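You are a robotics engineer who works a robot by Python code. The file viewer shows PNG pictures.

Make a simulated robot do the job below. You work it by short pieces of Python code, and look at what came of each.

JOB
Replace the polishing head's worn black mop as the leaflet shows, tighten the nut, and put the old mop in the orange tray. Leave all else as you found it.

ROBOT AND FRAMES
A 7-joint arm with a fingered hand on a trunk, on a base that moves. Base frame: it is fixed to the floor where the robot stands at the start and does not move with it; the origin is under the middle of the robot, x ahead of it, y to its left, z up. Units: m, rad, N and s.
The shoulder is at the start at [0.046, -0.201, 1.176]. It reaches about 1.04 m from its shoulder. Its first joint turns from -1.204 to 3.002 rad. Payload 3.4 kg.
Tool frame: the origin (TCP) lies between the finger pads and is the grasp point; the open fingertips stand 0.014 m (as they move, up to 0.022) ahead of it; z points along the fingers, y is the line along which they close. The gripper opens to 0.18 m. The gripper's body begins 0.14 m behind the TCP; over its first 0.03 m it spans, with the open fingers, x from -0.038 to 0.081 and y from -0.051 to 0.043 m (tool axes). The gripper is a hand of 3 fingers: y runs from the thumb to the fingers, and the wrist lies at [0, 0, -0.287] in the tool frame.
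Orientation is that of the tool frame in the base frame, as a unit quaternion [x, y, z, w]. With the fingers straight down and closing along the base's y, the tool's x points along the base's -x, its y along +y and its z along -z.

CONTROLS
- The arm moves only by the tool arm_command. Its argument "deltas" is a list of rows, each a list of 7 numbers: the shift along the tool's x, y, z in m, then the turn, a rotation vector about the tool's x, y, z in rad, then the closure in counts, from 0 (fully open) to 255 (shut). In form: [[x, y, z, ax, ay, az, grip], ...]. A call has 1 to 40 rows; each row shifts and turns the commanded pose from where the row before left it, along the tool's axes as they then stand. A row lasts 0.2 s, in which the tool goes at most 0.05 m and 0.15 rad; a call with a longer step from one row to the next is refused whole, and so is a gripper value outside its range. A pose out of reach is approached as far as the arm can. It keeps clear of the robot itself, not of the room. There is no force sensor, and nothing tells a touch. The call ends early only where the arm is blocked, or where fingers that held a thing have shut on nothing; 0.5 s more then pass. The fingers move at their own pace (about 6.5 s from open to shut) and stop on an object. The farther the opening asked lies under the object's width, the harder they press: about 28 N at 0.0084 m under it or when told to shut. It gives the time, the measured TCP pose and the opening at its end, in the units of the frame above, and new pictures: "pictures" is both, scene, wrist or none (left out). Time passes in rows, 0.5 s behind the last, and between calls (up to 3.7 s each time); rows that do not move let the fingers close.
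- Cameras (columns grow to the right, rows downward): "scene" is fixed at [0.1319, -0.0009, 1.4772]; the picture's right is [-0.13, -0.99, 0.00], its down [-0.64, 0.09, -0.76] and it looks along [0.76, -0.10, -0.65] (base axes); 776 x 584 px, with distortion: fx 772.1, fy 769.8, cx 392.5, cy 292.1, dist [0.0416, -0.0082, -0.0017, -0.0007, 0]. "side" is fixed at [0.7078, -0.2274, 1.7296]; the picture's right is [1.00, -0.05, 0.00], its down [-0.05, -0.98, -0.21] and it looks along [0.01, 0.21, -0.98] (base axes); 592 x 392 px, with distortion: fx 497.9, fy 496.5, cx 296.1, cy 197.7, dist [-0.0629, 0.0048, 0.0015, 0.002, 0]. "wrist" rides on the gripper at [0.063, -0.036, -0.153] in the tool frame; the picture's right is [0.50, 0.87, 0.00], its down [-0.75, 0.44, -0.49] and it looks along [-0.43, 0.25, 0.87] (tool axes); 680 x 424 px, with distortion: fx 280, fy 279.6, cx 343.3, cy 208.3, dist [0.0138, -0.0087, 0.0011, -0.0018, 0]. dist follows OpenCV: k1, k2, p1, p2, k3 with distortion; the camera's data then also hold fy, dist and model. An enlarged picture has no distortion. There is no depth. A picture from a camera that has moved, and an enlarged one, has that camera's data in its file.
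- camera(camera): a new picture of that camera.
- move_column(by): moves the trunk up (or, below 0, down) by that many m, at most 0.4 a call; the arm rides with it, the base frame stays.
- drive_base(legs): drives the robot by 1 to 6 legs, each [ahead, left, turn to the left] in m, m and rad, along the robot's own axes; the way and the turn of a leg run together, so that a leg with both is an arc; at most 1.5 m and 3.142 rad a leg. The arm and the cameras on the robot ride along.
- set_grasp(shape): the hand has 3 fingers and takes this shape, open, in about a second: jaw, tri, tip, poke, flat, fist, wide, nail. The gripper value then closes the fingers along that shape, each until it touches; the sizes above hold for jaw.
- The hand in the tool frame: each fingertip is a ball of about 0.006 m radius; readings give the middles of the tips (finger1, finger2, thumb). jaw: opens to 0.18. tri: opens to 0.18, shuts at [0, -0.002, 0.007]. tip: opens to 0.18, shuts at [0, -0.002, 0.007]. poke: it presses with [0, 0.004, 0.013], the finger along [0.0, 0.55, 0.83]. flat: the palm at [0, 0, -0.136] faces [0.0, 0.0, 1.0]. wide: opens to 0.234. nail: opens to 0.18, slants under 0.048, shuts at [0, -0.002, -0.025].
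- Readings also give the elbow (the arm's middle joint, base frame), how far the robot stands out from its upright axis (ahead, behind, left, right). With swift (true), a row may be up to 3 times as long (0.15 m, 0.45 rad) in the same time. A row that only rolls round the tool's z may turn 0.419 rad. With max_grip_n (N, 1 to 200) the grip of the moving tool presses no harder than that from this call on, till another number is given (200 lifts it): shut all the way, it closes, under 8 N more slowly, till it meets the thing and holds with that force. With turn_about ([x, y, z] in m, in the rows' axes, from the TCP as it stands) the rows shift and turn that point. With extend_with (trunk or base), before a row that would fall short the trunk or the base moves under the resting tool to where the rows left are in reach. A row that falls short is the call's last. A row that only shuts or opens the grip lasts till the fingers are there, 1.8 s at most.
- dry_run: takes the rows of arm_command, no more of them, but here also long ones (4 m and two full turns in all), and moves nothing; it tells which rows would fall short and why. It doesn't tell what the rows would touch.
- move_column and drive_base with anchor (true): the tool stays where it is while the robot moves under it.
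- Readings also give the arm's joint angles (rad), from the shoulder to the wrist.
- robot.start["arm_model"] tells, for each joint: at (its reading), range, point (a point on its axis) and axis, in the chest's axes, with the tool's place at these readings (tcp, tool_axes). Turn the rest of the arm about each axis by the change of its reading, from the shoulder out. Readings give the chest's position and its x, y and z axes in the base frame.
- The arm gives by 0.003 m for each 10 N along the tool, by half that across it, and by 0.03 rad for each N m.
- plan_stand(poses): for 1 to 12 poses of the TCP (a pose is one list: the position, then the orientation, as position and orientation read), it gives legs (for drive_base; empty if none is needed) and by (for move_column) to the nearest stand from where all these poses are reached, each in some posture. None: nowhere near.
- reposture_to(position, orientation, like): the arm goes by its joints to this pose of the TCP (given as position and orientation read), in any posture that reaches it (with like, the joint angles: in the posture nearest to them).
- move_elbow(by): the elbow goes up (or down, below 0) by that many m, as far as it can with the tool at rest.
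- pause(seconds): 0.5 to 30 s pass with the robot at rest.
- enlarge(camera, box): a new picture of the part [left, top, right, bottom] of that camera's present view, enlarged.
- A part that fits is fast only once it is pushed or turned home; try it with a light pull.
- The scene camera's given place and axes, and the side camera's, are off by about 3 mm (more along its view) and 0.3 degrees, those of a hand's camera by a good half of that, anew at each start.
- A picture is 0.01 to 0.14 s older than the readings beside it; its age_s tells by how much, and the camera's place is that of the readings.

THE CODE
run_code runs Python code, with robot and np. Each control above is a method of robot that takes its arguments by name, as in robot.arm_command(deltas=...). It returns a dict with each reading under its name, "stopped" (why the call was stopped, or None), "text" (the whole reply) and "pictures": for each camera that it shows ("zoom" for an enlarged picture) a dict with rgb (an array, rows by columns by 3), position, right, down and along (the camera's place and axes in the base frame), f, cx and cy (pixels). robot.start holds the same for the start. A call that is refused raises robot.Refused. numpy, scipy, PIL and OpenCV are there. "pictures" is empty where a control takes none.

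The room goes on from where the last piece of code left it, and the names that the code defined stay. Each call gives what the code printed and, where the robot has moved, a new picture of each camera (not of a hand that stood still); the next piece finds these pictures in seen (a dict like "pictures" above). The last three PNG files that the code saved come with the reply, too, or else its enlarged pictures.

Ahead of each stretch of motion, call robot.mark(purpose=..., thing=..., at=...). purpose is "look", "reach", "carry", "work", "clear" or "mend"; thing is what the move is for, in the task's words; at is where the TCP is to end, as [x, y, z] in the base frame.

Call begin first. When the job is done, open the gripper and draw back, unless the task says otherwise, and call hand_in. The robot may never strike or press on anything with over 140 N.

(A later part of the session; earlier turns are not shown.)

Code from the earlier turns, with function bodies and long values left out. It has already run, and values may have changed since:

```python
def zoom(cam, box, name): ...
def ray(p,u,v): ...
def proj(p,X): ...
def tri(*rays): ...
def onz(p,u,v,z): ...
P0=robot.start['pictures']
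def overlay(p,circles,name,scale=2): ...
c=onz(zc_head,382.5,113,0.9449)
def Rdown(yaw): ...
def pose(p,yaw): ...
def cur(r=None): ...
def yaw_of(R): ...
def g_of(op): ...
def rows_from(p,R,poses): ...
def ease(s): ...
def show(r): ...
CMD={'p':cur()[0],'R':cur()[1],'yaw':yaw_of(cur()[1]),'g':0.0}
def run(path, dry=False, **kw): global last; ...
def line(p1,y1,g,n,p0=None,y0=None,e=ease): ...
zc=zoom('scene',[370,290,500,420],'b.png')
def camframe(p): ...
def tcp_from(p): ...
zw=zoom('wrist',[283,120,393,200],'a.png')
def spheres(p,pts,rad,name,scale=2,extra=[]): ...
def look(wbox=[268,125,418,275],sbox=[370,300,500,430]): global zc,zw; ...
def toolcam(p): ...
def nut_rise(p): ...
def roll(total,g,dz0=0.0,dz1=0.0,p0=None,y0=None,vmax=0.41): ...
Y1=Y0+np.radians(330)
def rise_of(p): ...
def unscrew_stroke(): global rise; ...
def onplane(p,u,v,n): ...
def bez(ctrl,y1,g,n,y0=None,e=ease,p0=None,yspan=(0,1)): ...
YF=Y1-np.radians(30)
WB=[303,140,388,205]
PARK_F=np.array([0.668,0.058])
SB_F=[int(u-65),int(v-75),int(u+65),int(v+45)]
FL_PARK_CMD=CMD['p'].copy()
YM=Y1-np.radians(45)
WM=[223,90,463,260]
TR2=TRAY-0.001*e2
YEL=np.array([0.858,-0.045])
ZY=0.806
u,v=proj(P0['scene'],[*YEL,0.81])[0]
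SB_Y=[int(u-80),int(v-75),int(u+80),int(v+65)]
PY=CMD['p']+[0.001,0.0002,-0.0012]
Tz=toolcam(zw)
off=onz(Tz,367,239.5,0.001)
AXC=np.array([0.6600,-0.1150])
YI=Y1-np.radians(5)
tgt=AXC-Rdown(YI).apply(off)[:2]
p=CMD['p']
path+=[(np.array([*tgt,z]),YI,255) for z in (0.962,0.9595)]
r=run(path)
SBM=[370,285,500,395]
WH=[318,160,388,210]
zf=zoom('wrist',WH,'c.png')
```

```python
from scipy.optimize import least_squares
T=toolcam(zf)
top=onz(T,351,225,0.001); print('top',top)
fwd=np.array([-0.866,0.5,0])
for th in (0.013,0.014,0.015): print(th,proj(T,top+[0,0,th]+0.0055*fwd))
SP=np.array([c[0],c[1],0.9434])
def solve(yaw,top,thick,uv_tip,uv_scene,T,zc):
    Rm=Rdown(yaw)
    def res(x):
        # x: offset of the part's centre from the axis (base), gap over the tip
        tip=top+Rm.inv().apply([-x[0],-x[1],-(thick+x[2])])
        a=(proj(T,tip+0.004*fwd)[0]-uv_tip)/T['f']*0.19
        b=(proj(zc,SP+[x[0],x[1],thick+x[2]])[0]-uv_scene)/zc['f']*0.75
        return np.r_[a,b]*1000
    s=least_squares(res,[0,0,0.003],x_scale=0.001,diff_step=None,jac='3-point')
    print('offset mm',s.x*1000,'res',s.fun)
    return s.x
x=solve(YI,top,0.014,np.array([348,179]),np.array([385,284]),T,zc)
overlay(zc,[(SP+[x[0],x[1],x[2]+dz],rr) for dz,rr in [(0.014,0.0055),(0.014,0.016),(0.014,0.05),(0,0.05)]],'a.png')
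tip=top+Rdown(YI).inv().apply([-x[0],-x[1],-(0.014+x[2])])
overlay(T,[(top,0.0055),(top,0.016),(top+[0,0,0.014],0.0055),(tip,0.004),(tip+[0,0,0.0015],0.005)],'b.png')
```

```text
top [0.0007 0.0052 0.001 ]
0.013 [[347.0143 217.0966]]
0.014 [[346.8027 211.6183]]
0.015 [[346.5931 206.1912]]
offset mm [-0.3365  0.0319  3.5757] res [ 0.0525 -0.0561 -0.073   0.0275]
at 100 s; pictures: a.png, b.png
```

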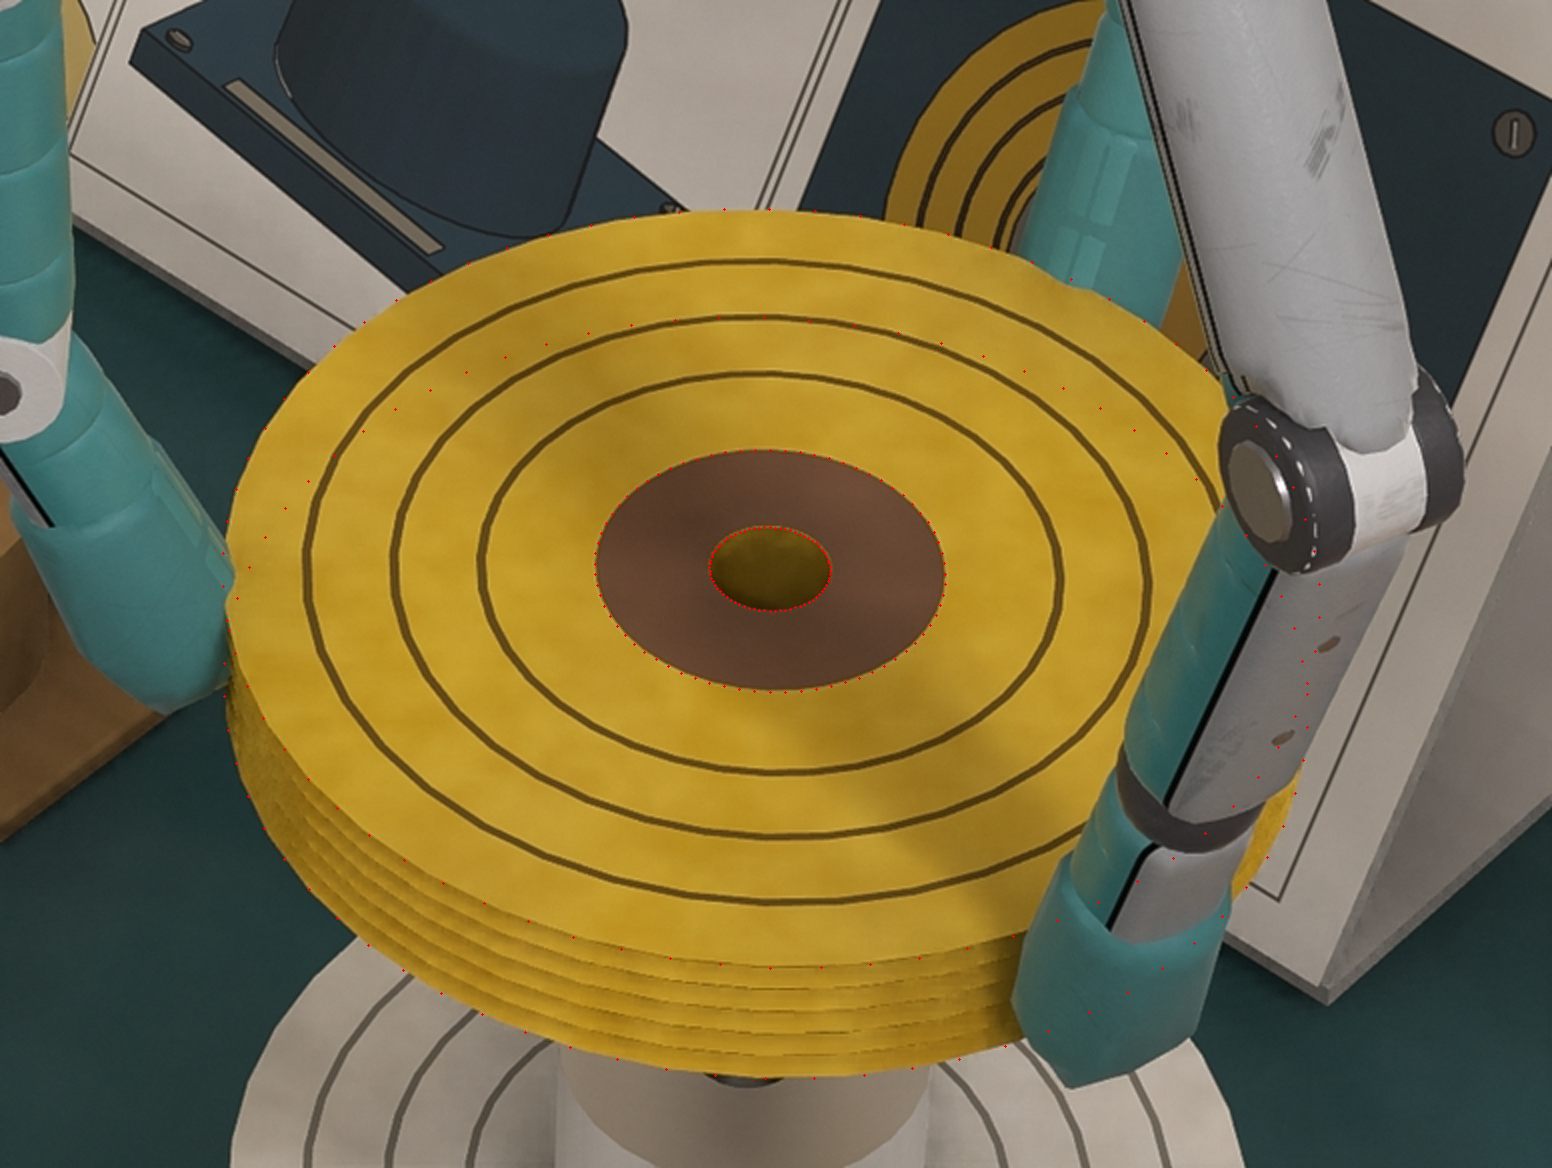

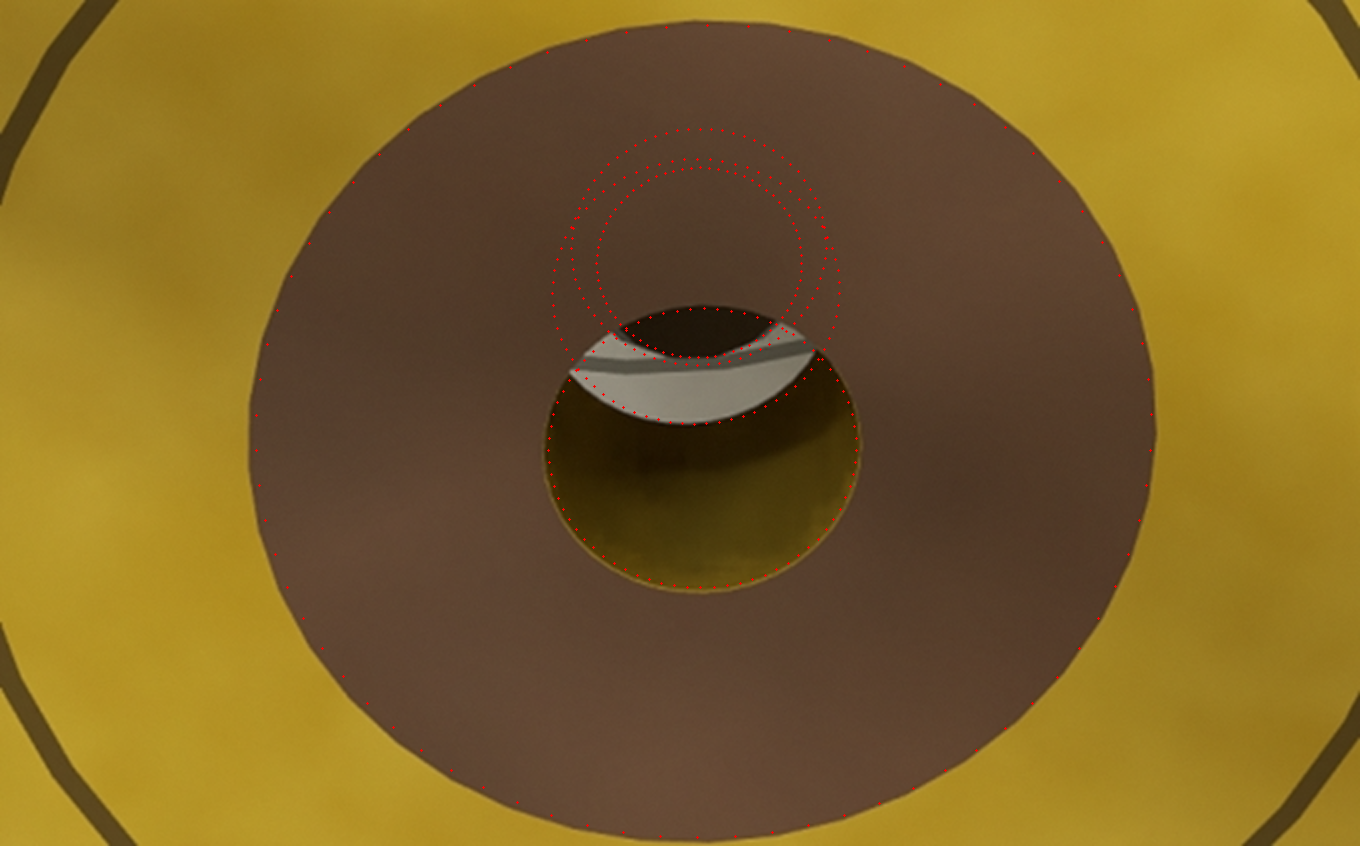

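```python
p=CMD['p']+[0.0003,0,0]
r=run([(p+[0,0,-dz],YI,255) for dz in (0.0015,0.003,0.0045,0.006,0.0075)])
look(wbox=WM,sbox=SBM)
zf=zoom('wrist',WH,'c.png')
print(proj(zc,SP+[0,0,0.014+0.0036-0.0075]))
```

```text
stopped None t 101.3 p [ 0.6584 -0.1187  0.9525] yaw -1.223 z [ 0.0011  0.0016 -1.    ] op 0.091
 tips [[0.05, 0.0292, 0.0076], [-0.0458, 0.0283, 0.0069], [-0.0006, -0.0479, 0.0073]]  q [1.752, 1.009, -1.524, 1.874, -1.489, 1.677, -2.819] elbow [0.3976, -0.3551, 1.202]
cam tcp [ 0.6565 -0.1179  0.9518] -1.223 [ 0.0052  0.0025 -1.    ] f 696.7 340.0 294.6
c.png {'position': array([ 0.6023, -0.0717,  1.1044]), 'right': array([0.6437, 0.7652, 0.0035]), 'down': array([ 0.6646, -0.5614,  0.4931]), 'along': array([ 0.3794, -0.315 , -0.8699]), 'f': 2368.0, 'cx': 257.9, 'cy': 409.2, 'age_s': 0.018, 'rgb': (423, 680, 3)}
[[383.0308 312.3278]]
at 101 s; pictures: scene, wrist, side, a.png, b.png, c.png
```

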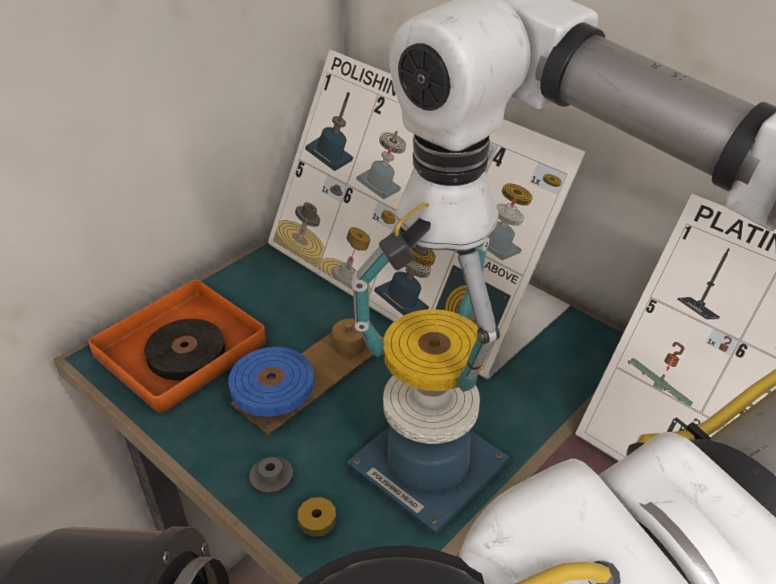

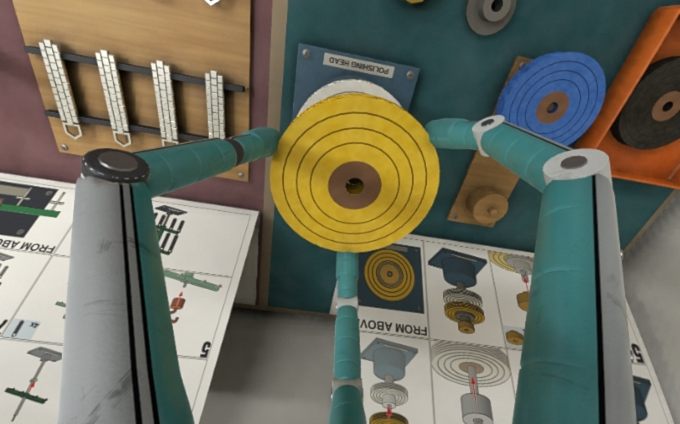

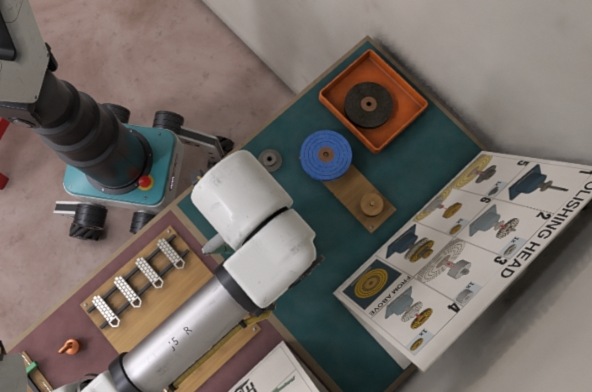

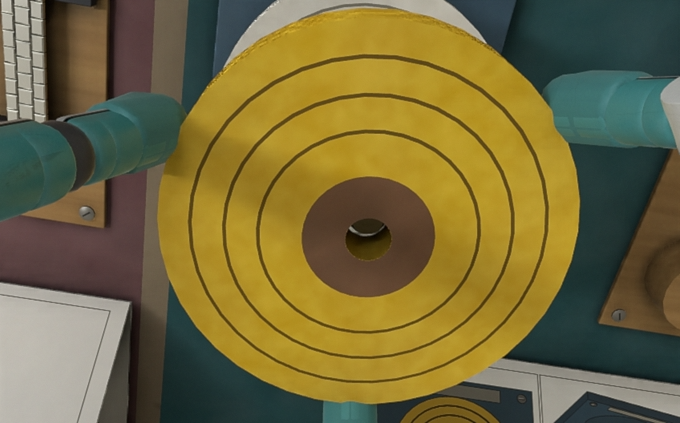

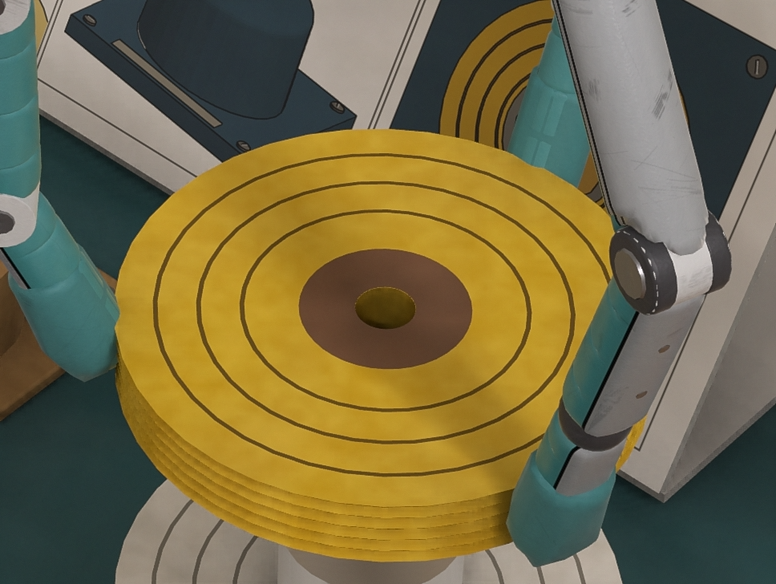

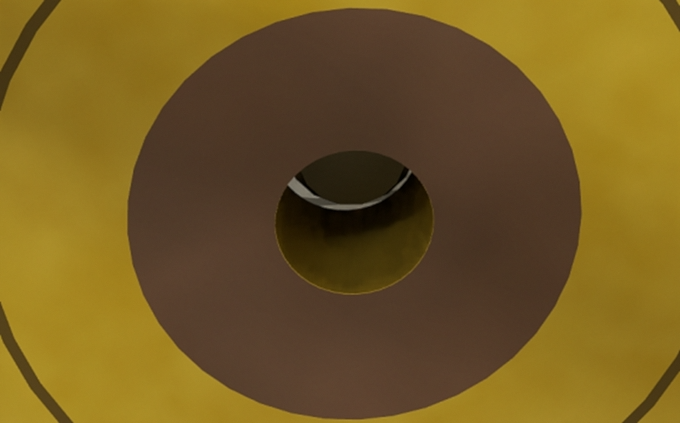

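```python
T=toolcam(zf); top=onz(T,354.5,223,0.001); print(top)
x=solve(YI,top,0.014,np.array([352,204]),np.array([385.5,308]),T,zc)
overlay(zc,[(SP+[x[0],x[1],x[2]+dz],rr) for dz,rr in [(0.014,0.0055),(0.014,0.016),(0.014,0.05),(0,0.05)]],'a.png')
tip=top+Rdown(YI).inv().apply([-x[0],-x[1],-(0.014+x[2])])
zz=robot.enlarge(camera='wrist',box=[338,173,370,197])['pictures']['zoom']
zz['rgb']=(255*(zz['rgb']/255.)**0.6).astype(np.uint8)
overlay(toolcam(zz),[(top,0.0055),(top+[0,0,0.014],0.0055),(tip,0.004),(tip+[0,0,0.0015],0.005)],'b.png')
```

```text
[0.001  0.0053 0.001 ]
offset mm [ 0.331  -0.4278 -3.2043] res [ 0.0449 -0.0498 -0.0659  0.0263]
at 101 s; pictures: a.png, b.png
```

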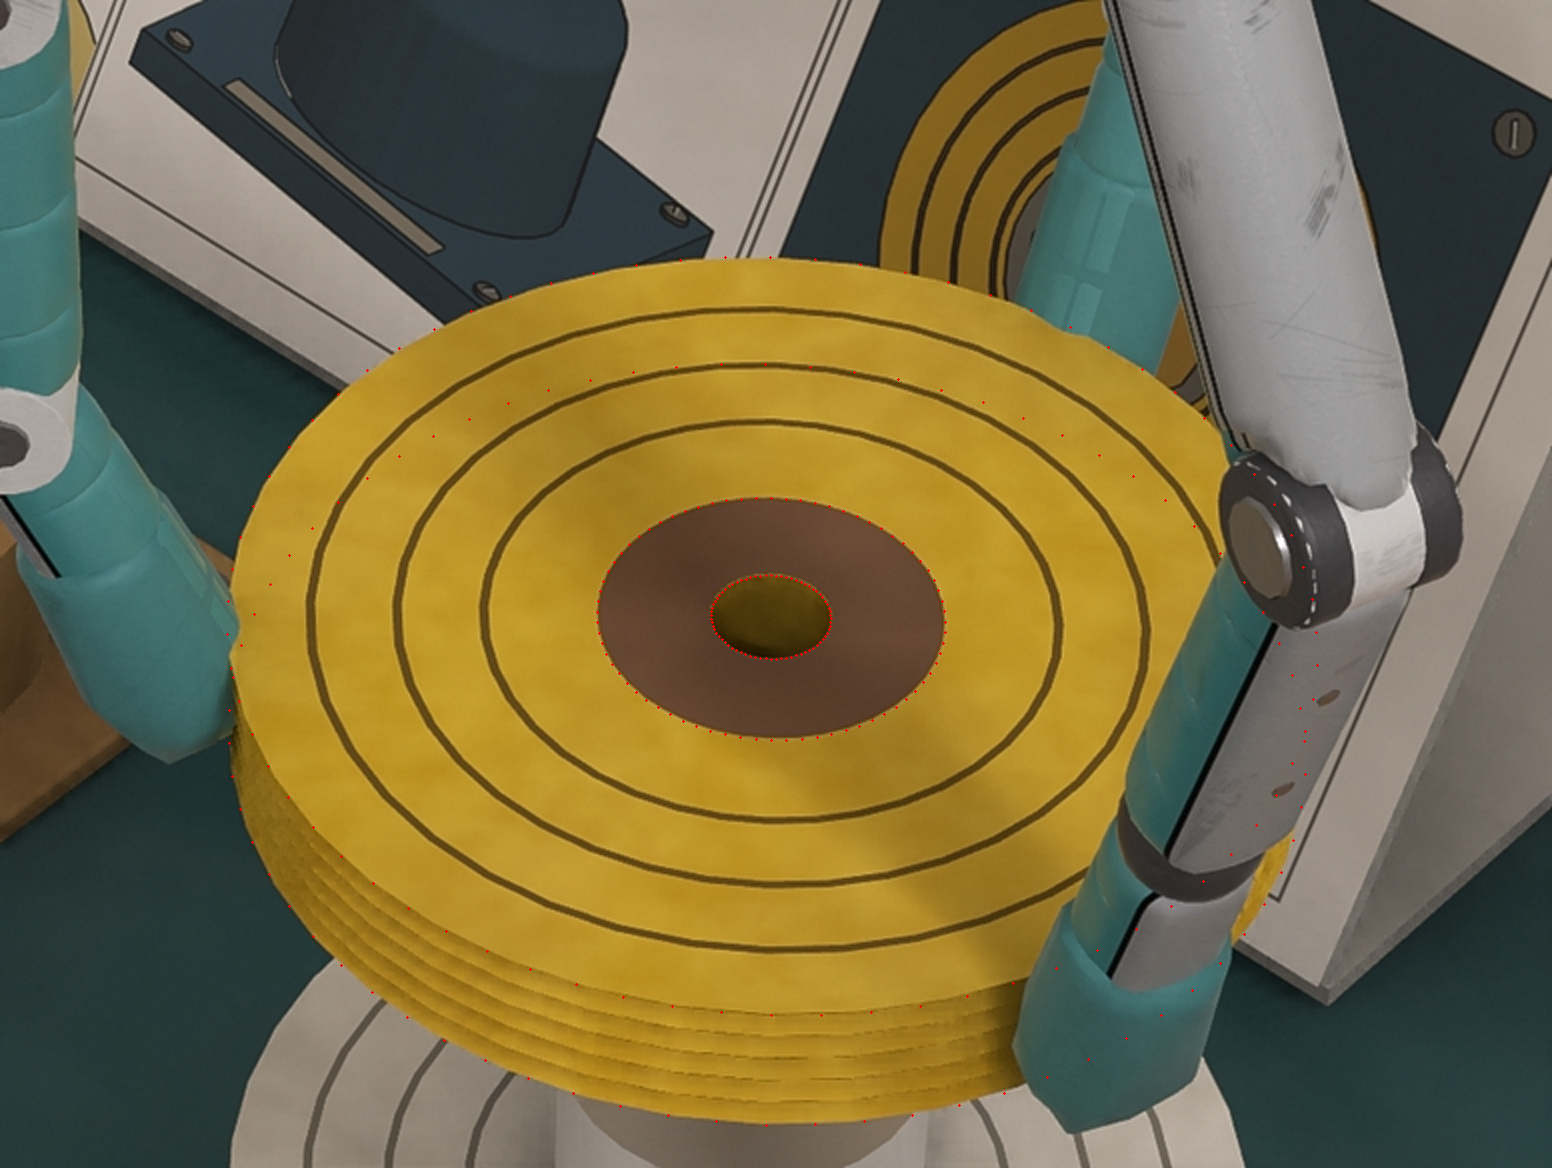

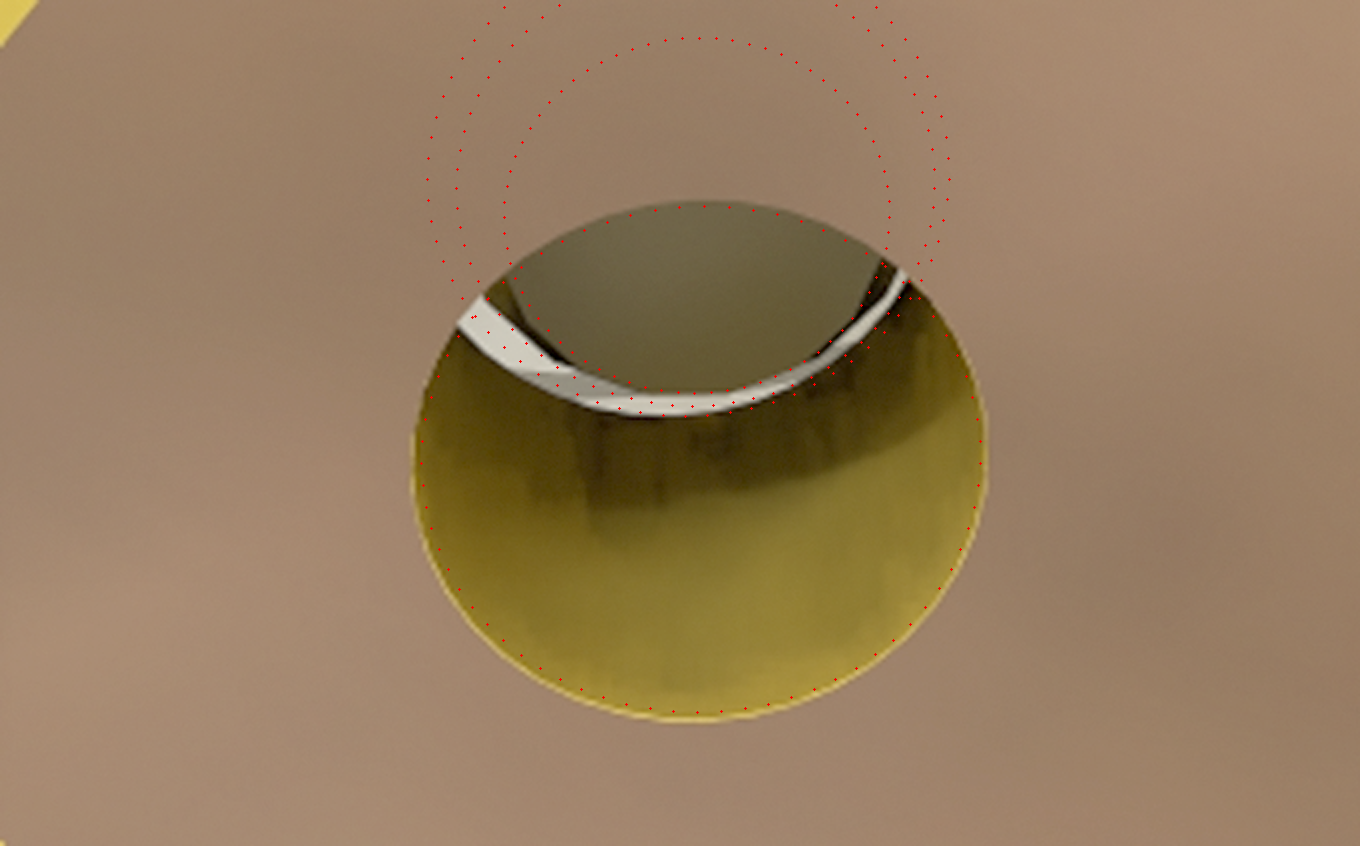

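```python
p=CMD['p']+[-0.0003,0.0004,0]
r=run(line(p+[0,0,-0.0437],YI,255,9,p0=p))
look(wbox=WM,sbox=[370,325,500,455])
overlay(zc,[([c[0],c[1],z],rr) for z,rr in [(0.911,0.0055),(0.911,0.016),(0.911,0.05),(0.897,0.05)]],'b.png')
```

```text
stopped None t 103.3 p [ 0.6561 -0.1173  0.9091] yaw -1.223 z [ 0.0039  0.0021 -1.    ] op 0.0906
 tips [[0.0485, 0.0289, 0.0068], [-0.0478, 0.0271, 0.0078], [-0.0006, -0.0479, 0.0073]]  q [1.681, 1.016, -1.546, 1.894, -1.55, 1.609, -2.812] elbow [0.397, -0.3616, 1.1849]
cam tcp [ 0.6562 -0.1175  0.9091] -1.224 [ 0.0064  0.0026 -1.    ] f 696.7 340.0 294.6
at 103 s; pictures: scene, wrist, side, a.png, b.png
```

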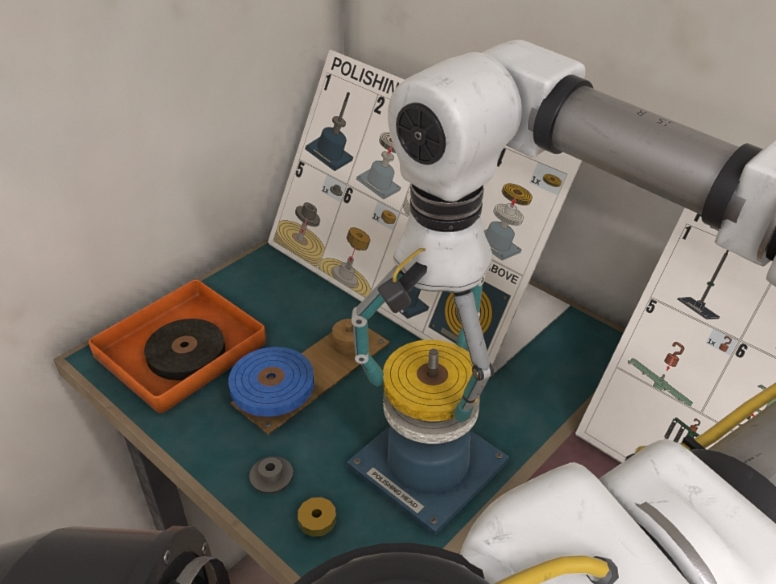

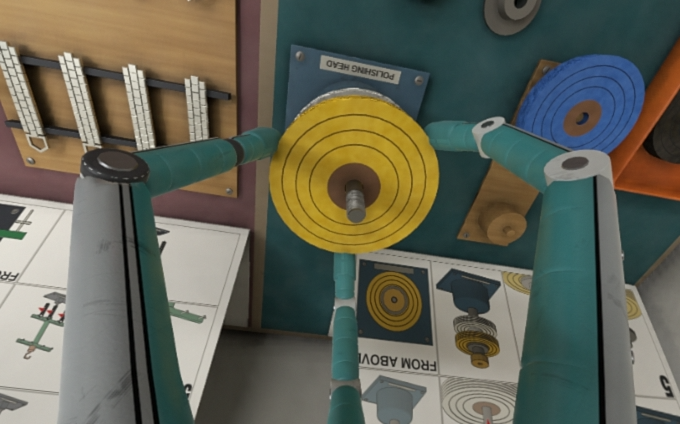

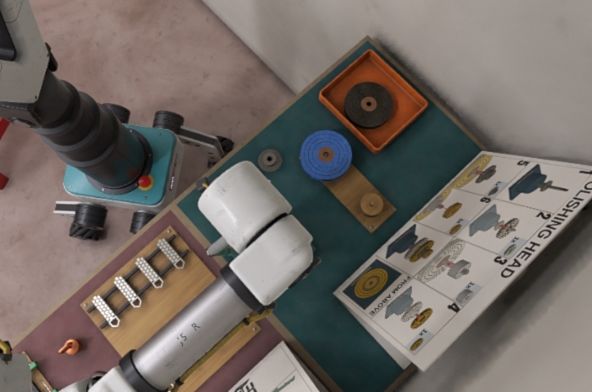

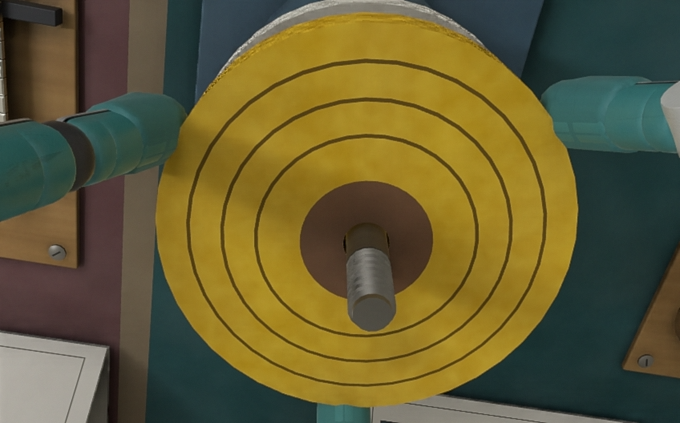

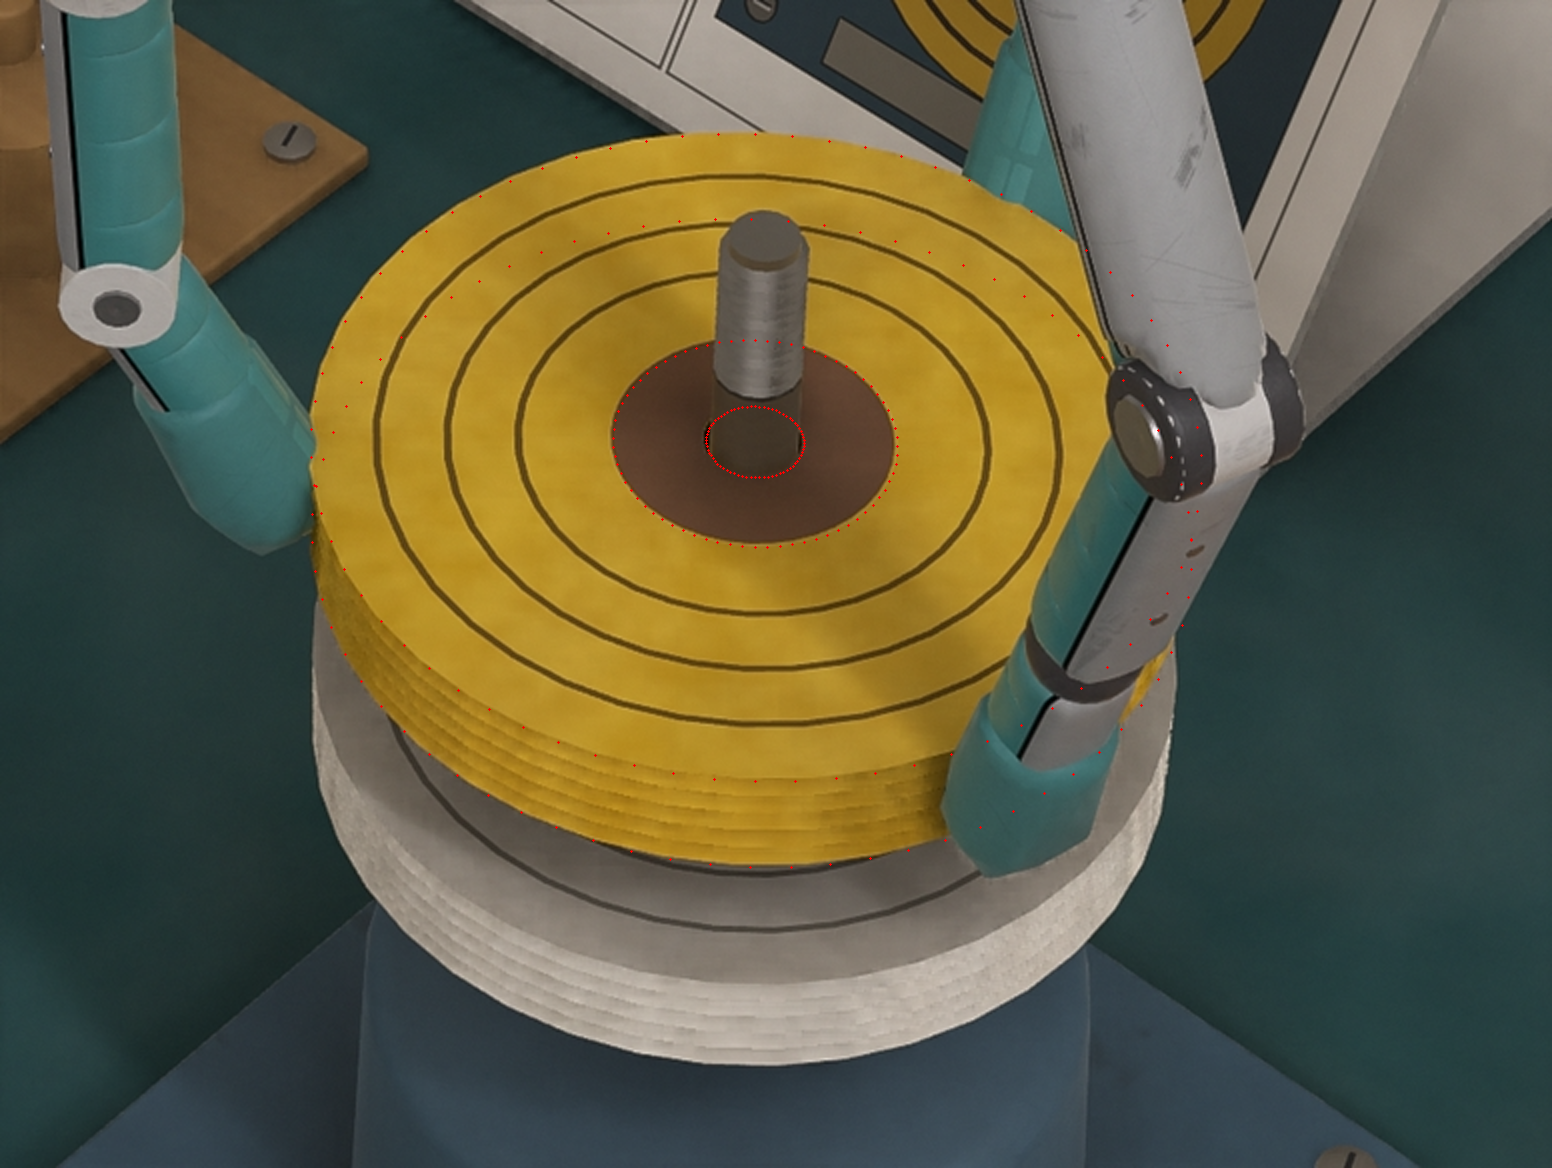

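```python
p=CMD['p'].copy()
robot.mark(purpose='clear',thing='new yellow mop',at=[float(p[0]),float(p[1]),0.97])
r=run([(p,YI,g_of(0.122))])
PFp=FL_PARK_CMD+[0,0,-0.0003]
robot.mark(purpose='reach',thing='flange',at=list(map(float,PFp)))
path=bez([[p[0],p[1],0.96],[p[0],p[1],1.02],[0.66,-0.08,1.04],[*PARK_F,1.0],[*PARK_F,0.92],[*PARK_F,0.86],[*PARK_F,0.815]],YF,lambda u:g_of(0.122) if u<0.06 else g_of(0.042),17,e=lambda s:ease(s*0.92)/ease(0.92),yspan=(0.15,0.8))
path+=[(np.array([*PARK_F,z]),YF,g_of(0.042)) for z in (0.803,0.792,0.784,PFp[2])]
for q in path: print(q[0],np.linalg.norm(q[0][:2]-AXC),q[2])
r=run(path)
look(sbox=SB_F)
```

```text
stopped None t 104.6 p [ 0.656  -0.1175  0.9089] yaw -1.223 z [ 0.0011  0.0016 -1.    ] op 0.1214
 tips [[0.0598, 0.0338, 0.0067], [-0.0591, 0.0341, 0.0065], [0.0, -0.0669, 0.007]]  q [1.681, 1.016, -1.546, 1.892, -1.55, 1.607, -2.813] elbow [0.3991, -0.3601, 1.1834]
[ 0.6556 -0.1172  0.9115] 0.004880705333426876 82.16666666666666
[ 0.6556 -0.1171  0.9206] 0.004854110525329869 82.16666666666666
[ 0.6557 -0.1166  0.9349] 0.004628177444342679 195.49999999999997
[ 0.6559 -0.1145  0.9535] 0.004150252025733416 195.49999999999997
[ 0.6565 -0.1076  0.9748] 0.00822940949738188 195.49999999999997
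[ 0.6579 -0.0905  0.9934] 0.02459445993544027 195.49999999999997
[ 0.6599 -0.0639  1.0005] 0.051074658015769464 195.49999999999997
[ 0.6619 -0.035   0.9957] 0.07998426530273625 195.49999999999997
[ 0.6638 -0.0079  0.9824] 0.10719640883532071 195.49999999999997
[0.6653 0.0156 0.9629] 0.1306597045599743 195.49999999999997
[0.6665 0.0338 0.9392] 0.14896756778639372 195.49999999999997
[0.6673 0.0463 0.9134] 0.1614843749016575 195.49999999999997
[0.6677 0.0535 0.8877] 0.16867629062744385 195.49999999999997
[0.6679 0.0568 0.8638] 0.17194916293990414 195.49999999999997
[0.668  0.0578 0.8432] 0.1729980607682069 195.49999999999997
[0.668  0.058  0.8267] 0.1731775303749206 195.49999999999997
[0.668 0.058 0.815] 0.17318487231857177 195.49999999999997
[0.668 0.058 0.803] 0.17318487231857177 195.49999999999997
[0.668 0.058 0.792] 0.17318487231857177 195.49999999999997
[0.668 0.058 0.784] 0.17318487231857177 195.49999999999997
[0.668 0.058 0.78 ] 0.17318487231857177 195.49999999999997
stopped None t 109.3 p [0.6696 0.0577 0.779 ] yaw -1.657 z [ 0.0055 -0.0031 -1.    ] op 0.0414
 tips [[0.0229, 0.0129, 0.0073], [-0.0232, 0.0148, 0.0073], [0.0005, -0.0269, 0.0069]]  q [1.546, 0.588, -1.71, 1.834, -1.724, 1.403, -1.99] elbow [0.5296, -0.2632, 1.1364]
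cam tcp [0.6681 0.057  0.7799] -1.658 [ 0.0054 -0.0006 -1.    ] f 789.8 340.5 235.2
at 109 s; pictures: scene, wrist, side, a.png, b.png
```

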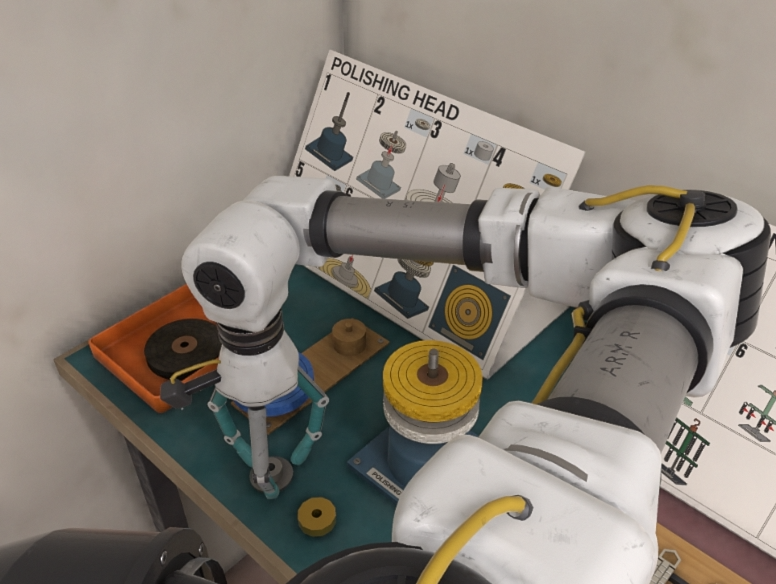

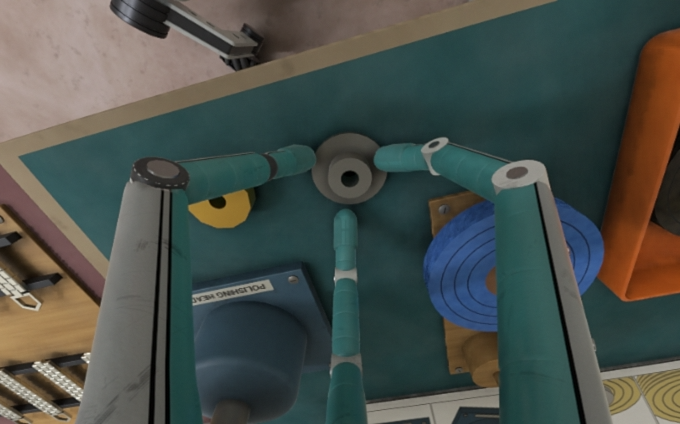

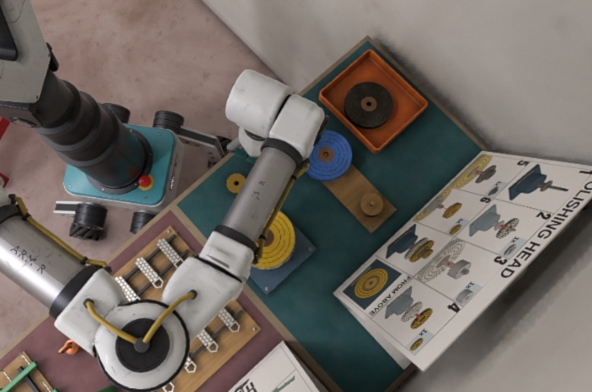

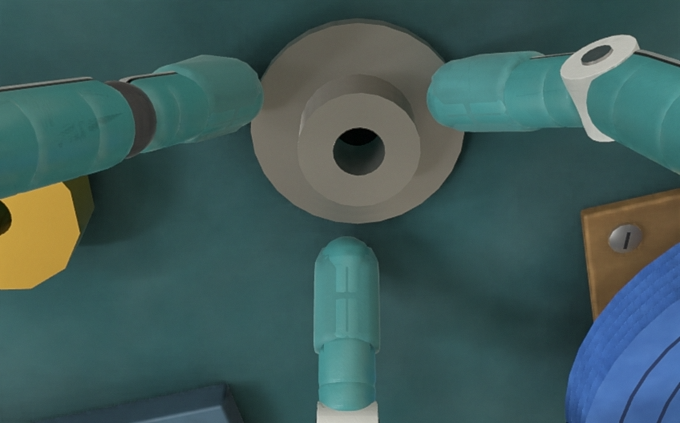

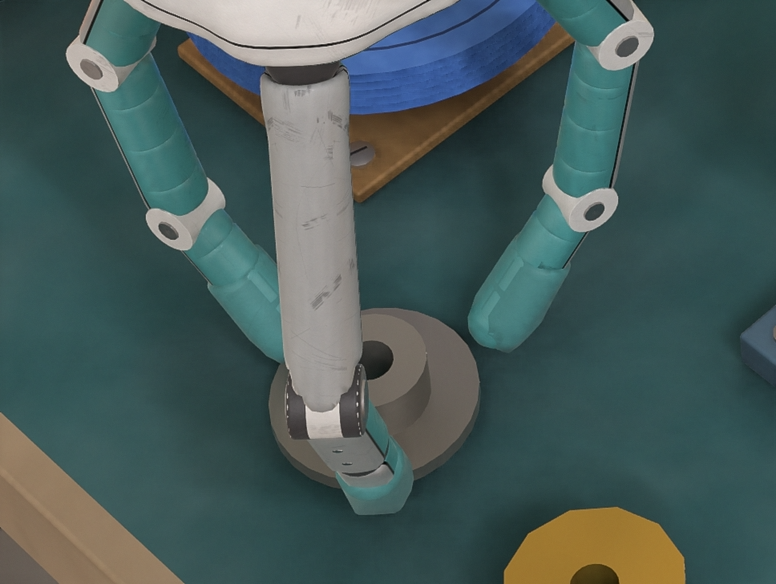

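```python
Tz=toolcam(zw)
d=Rdown(YF).apply(onz(Tz,359,151,0.002)-onz(Tz,353,159,0.002)); print(d)
p=CMD['p']+d
robot.mark(purpose='reach',thing='flange',at=list(map(float,p)))
r=run([(p,YF,g_of(0.036)),(p,YF,255)],max_grip_n=9)
assert 0.019<r['opening']<0.028
look(sbox=SB_F)
zf=zoom('wrist',WB,'c.png')
```

```text
[0.0004 0.0022 0.    ]
stopped None t 110.9 p [0.6702 0.0583 0.7772] yaw -1.657 z [ 0.0055 -0.0031 -1.    ] op 0.023
 tips [[0.0168, 0.0088, 0.007], [-0.0129, 0.0065, 0.0066], [-0.0002, -0.0145, 0.0056]]  q [1.546, 0.583, -1.71, 1.833, -1.724, 1.403, -1.986] elbow [0.5309, -0.2602, 1.1315]
cam tcp [0.6694 0.0588 0.7794] -1.656 [ 0.0071 -0.0025 -1.    ] f 789.8 340.5 235.2
c.png {'position': array([0.6394, 0.1239, 0.9317]), 'right': array([0.9054, 0.4246, 0.0037]), 'down': array([ 0.367 , -0.7871,  0.4957]), 'along': array([ 0.2133, -0.4474, -0.8685]), 'f': 1820.8, 'cx': 325.5, 'cy': 445.0, 'age_s': 0.046, 'rgb': (423, 680, 3)}
at 111 s; pictures: scene, wrist, side, a.png, b.png, c.png
```

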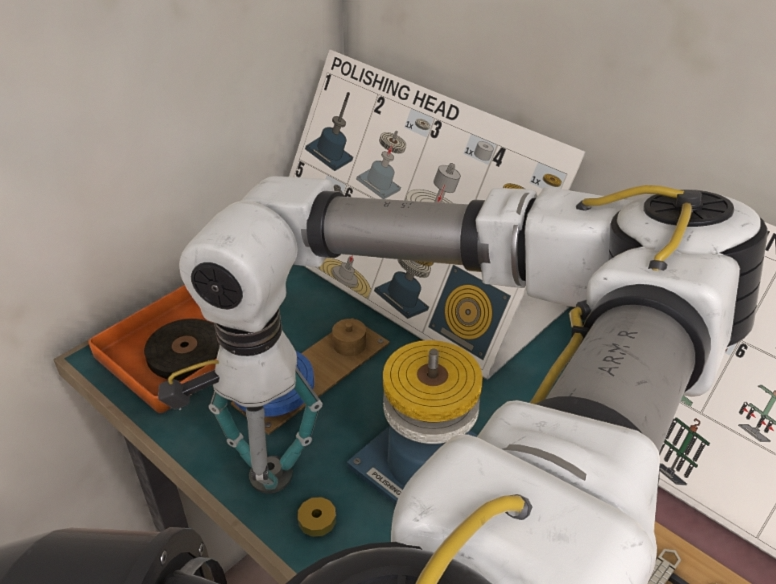

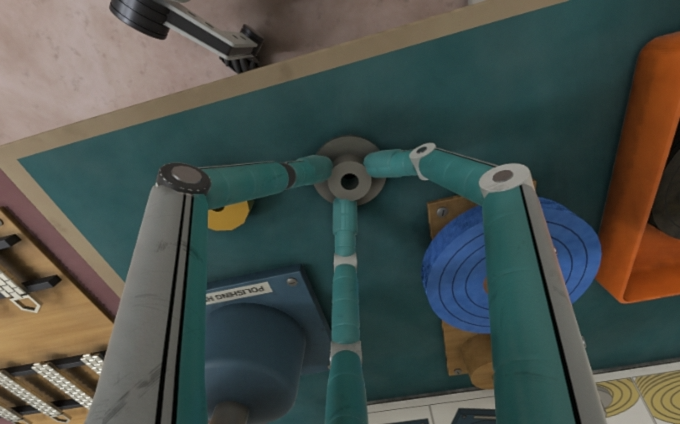

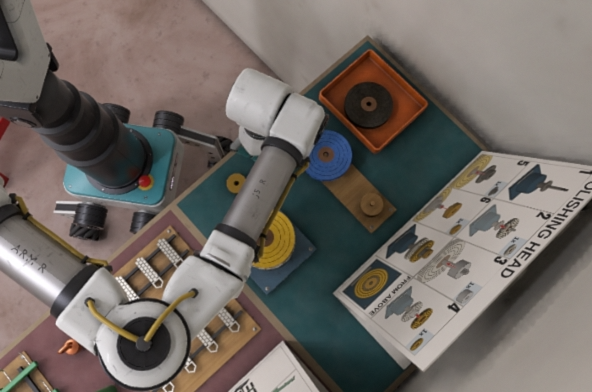

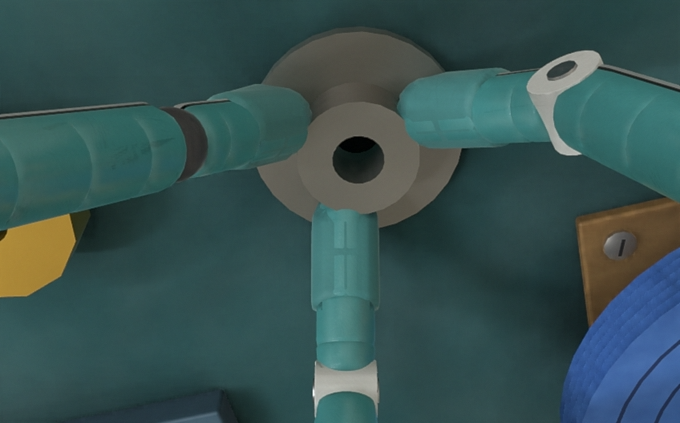

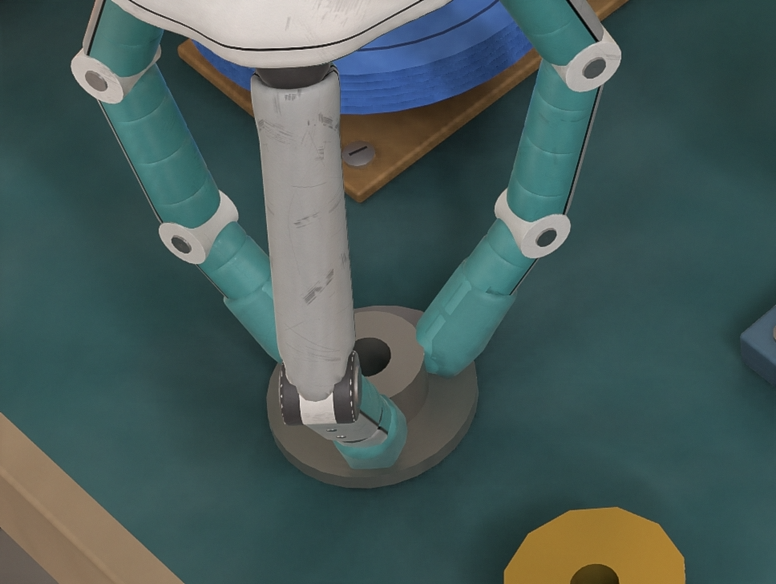

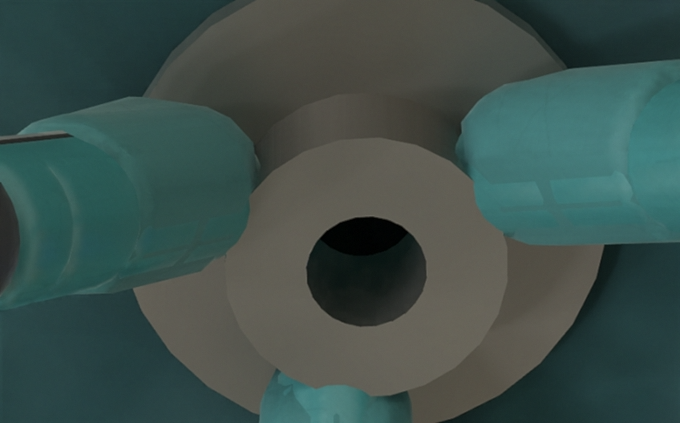

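```python
T=toolcam(zf); off=onz(T,366.5,272,0.002); print(off)
tgt=AXC+[0.0003,0]-Rdown(YI).apply(off)[:2]; print(tgt)
p=CMD['p']
robot.mark(purpose='carry',thing='flange',at=[*map(float,tgt),0.927])
path=bez([[p[0],p[1],0.87],[p[0],p[1],0.94],[p[0],p[1]-0.01,1.0],[0.662,-0.03,1.02],[*tgt,1.02],[*tgt,0.995],[*tgt,0.970]],YI,255,16,yspan=(0.3,1))
path+=[(np.array([*tgt,z]),YI,255) for z in (0.9655,0.9624)]
for q in path[5:]: print(q[0],np.linalg.norm(q[0][:2]-AXC))
r=run(path)
SBF=[395,305,475,385]
look(sbox=SBF)
zf=zoom('wrist',[313,155,383,205],'c.png')
```

```text
[0.0017 0.0014 0.002 ]
[ 0.6596 -0.1171]
[0.6681 0.0548 0.8956] 0.16997812525862735
[0.6676 0.0463 0.9275] 0.1614949638238194
[0.6667 0.0302 0.9575] 0.14536799068282874
[0.6654 0.006  0.9813] 0.12107088274759867
[ 0.6638 -0.0232  0.9967] 0.09189259786112089
[ 0.6623 -0.0531  1.0042] 0.06194264694114423
[ 0.661  -0.0807  1.0048] 0.03429883108309204
[ 0.6601 -0.1031  0.9985] 0.01189004574011736
[ 0.6597 -0.1151  0.9855] 0.00034719911018529917
[ 0.6596 -0.117   0.9741] 0.002051800004429714
[ 0.6596 -0.1171  0.97  ] 0.0020895439661179453
[ 0.6596 -0.1171  0.9655] 0.0020895439661179453
[ 0.6596 -0.1171  0.9624] 0.0020895439661179453
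stopped None t 114.9 p [ 0.6606 -0.1193  0.9623] yaw -1.225 z [-0.0035 -0.0049 -1.    ] op 0.0229
 tips [[0.0161, 0.0088, 0.0083], [-0.0122, 0.0072, 0.0069], [-0.0002, -0.0145, 0.0056]]  q [1.778, 0.995, -1.52, 1.861, -1.475, 1.703, -2.813] elbow [0.4032, -0.3536, 1.2027]
cam tcp [ 0.6591 -0.1194  0.9622] -1.225 [-0.     -0.0066 -1.    ] f 789.8 340.5 235.2
c.png {'position': array([ 0.6058, -0.0717,  1.1146]), 'right': array([ 0.6449,  0.7642, -0.0067]), 'down': array([ 0.6663, -0.5579,  0.4948]), 'along': array([ 0.3743, -0.3236, -0.869 ]), 'f': 2368.0, 'cx': 300.0, 'cy': 451.6, 'age_s': 0.037, 'rgb': (423, 680, 3)}
at 115 s; pictures: scene, wrist, side, a.png, b.png, c.png
```

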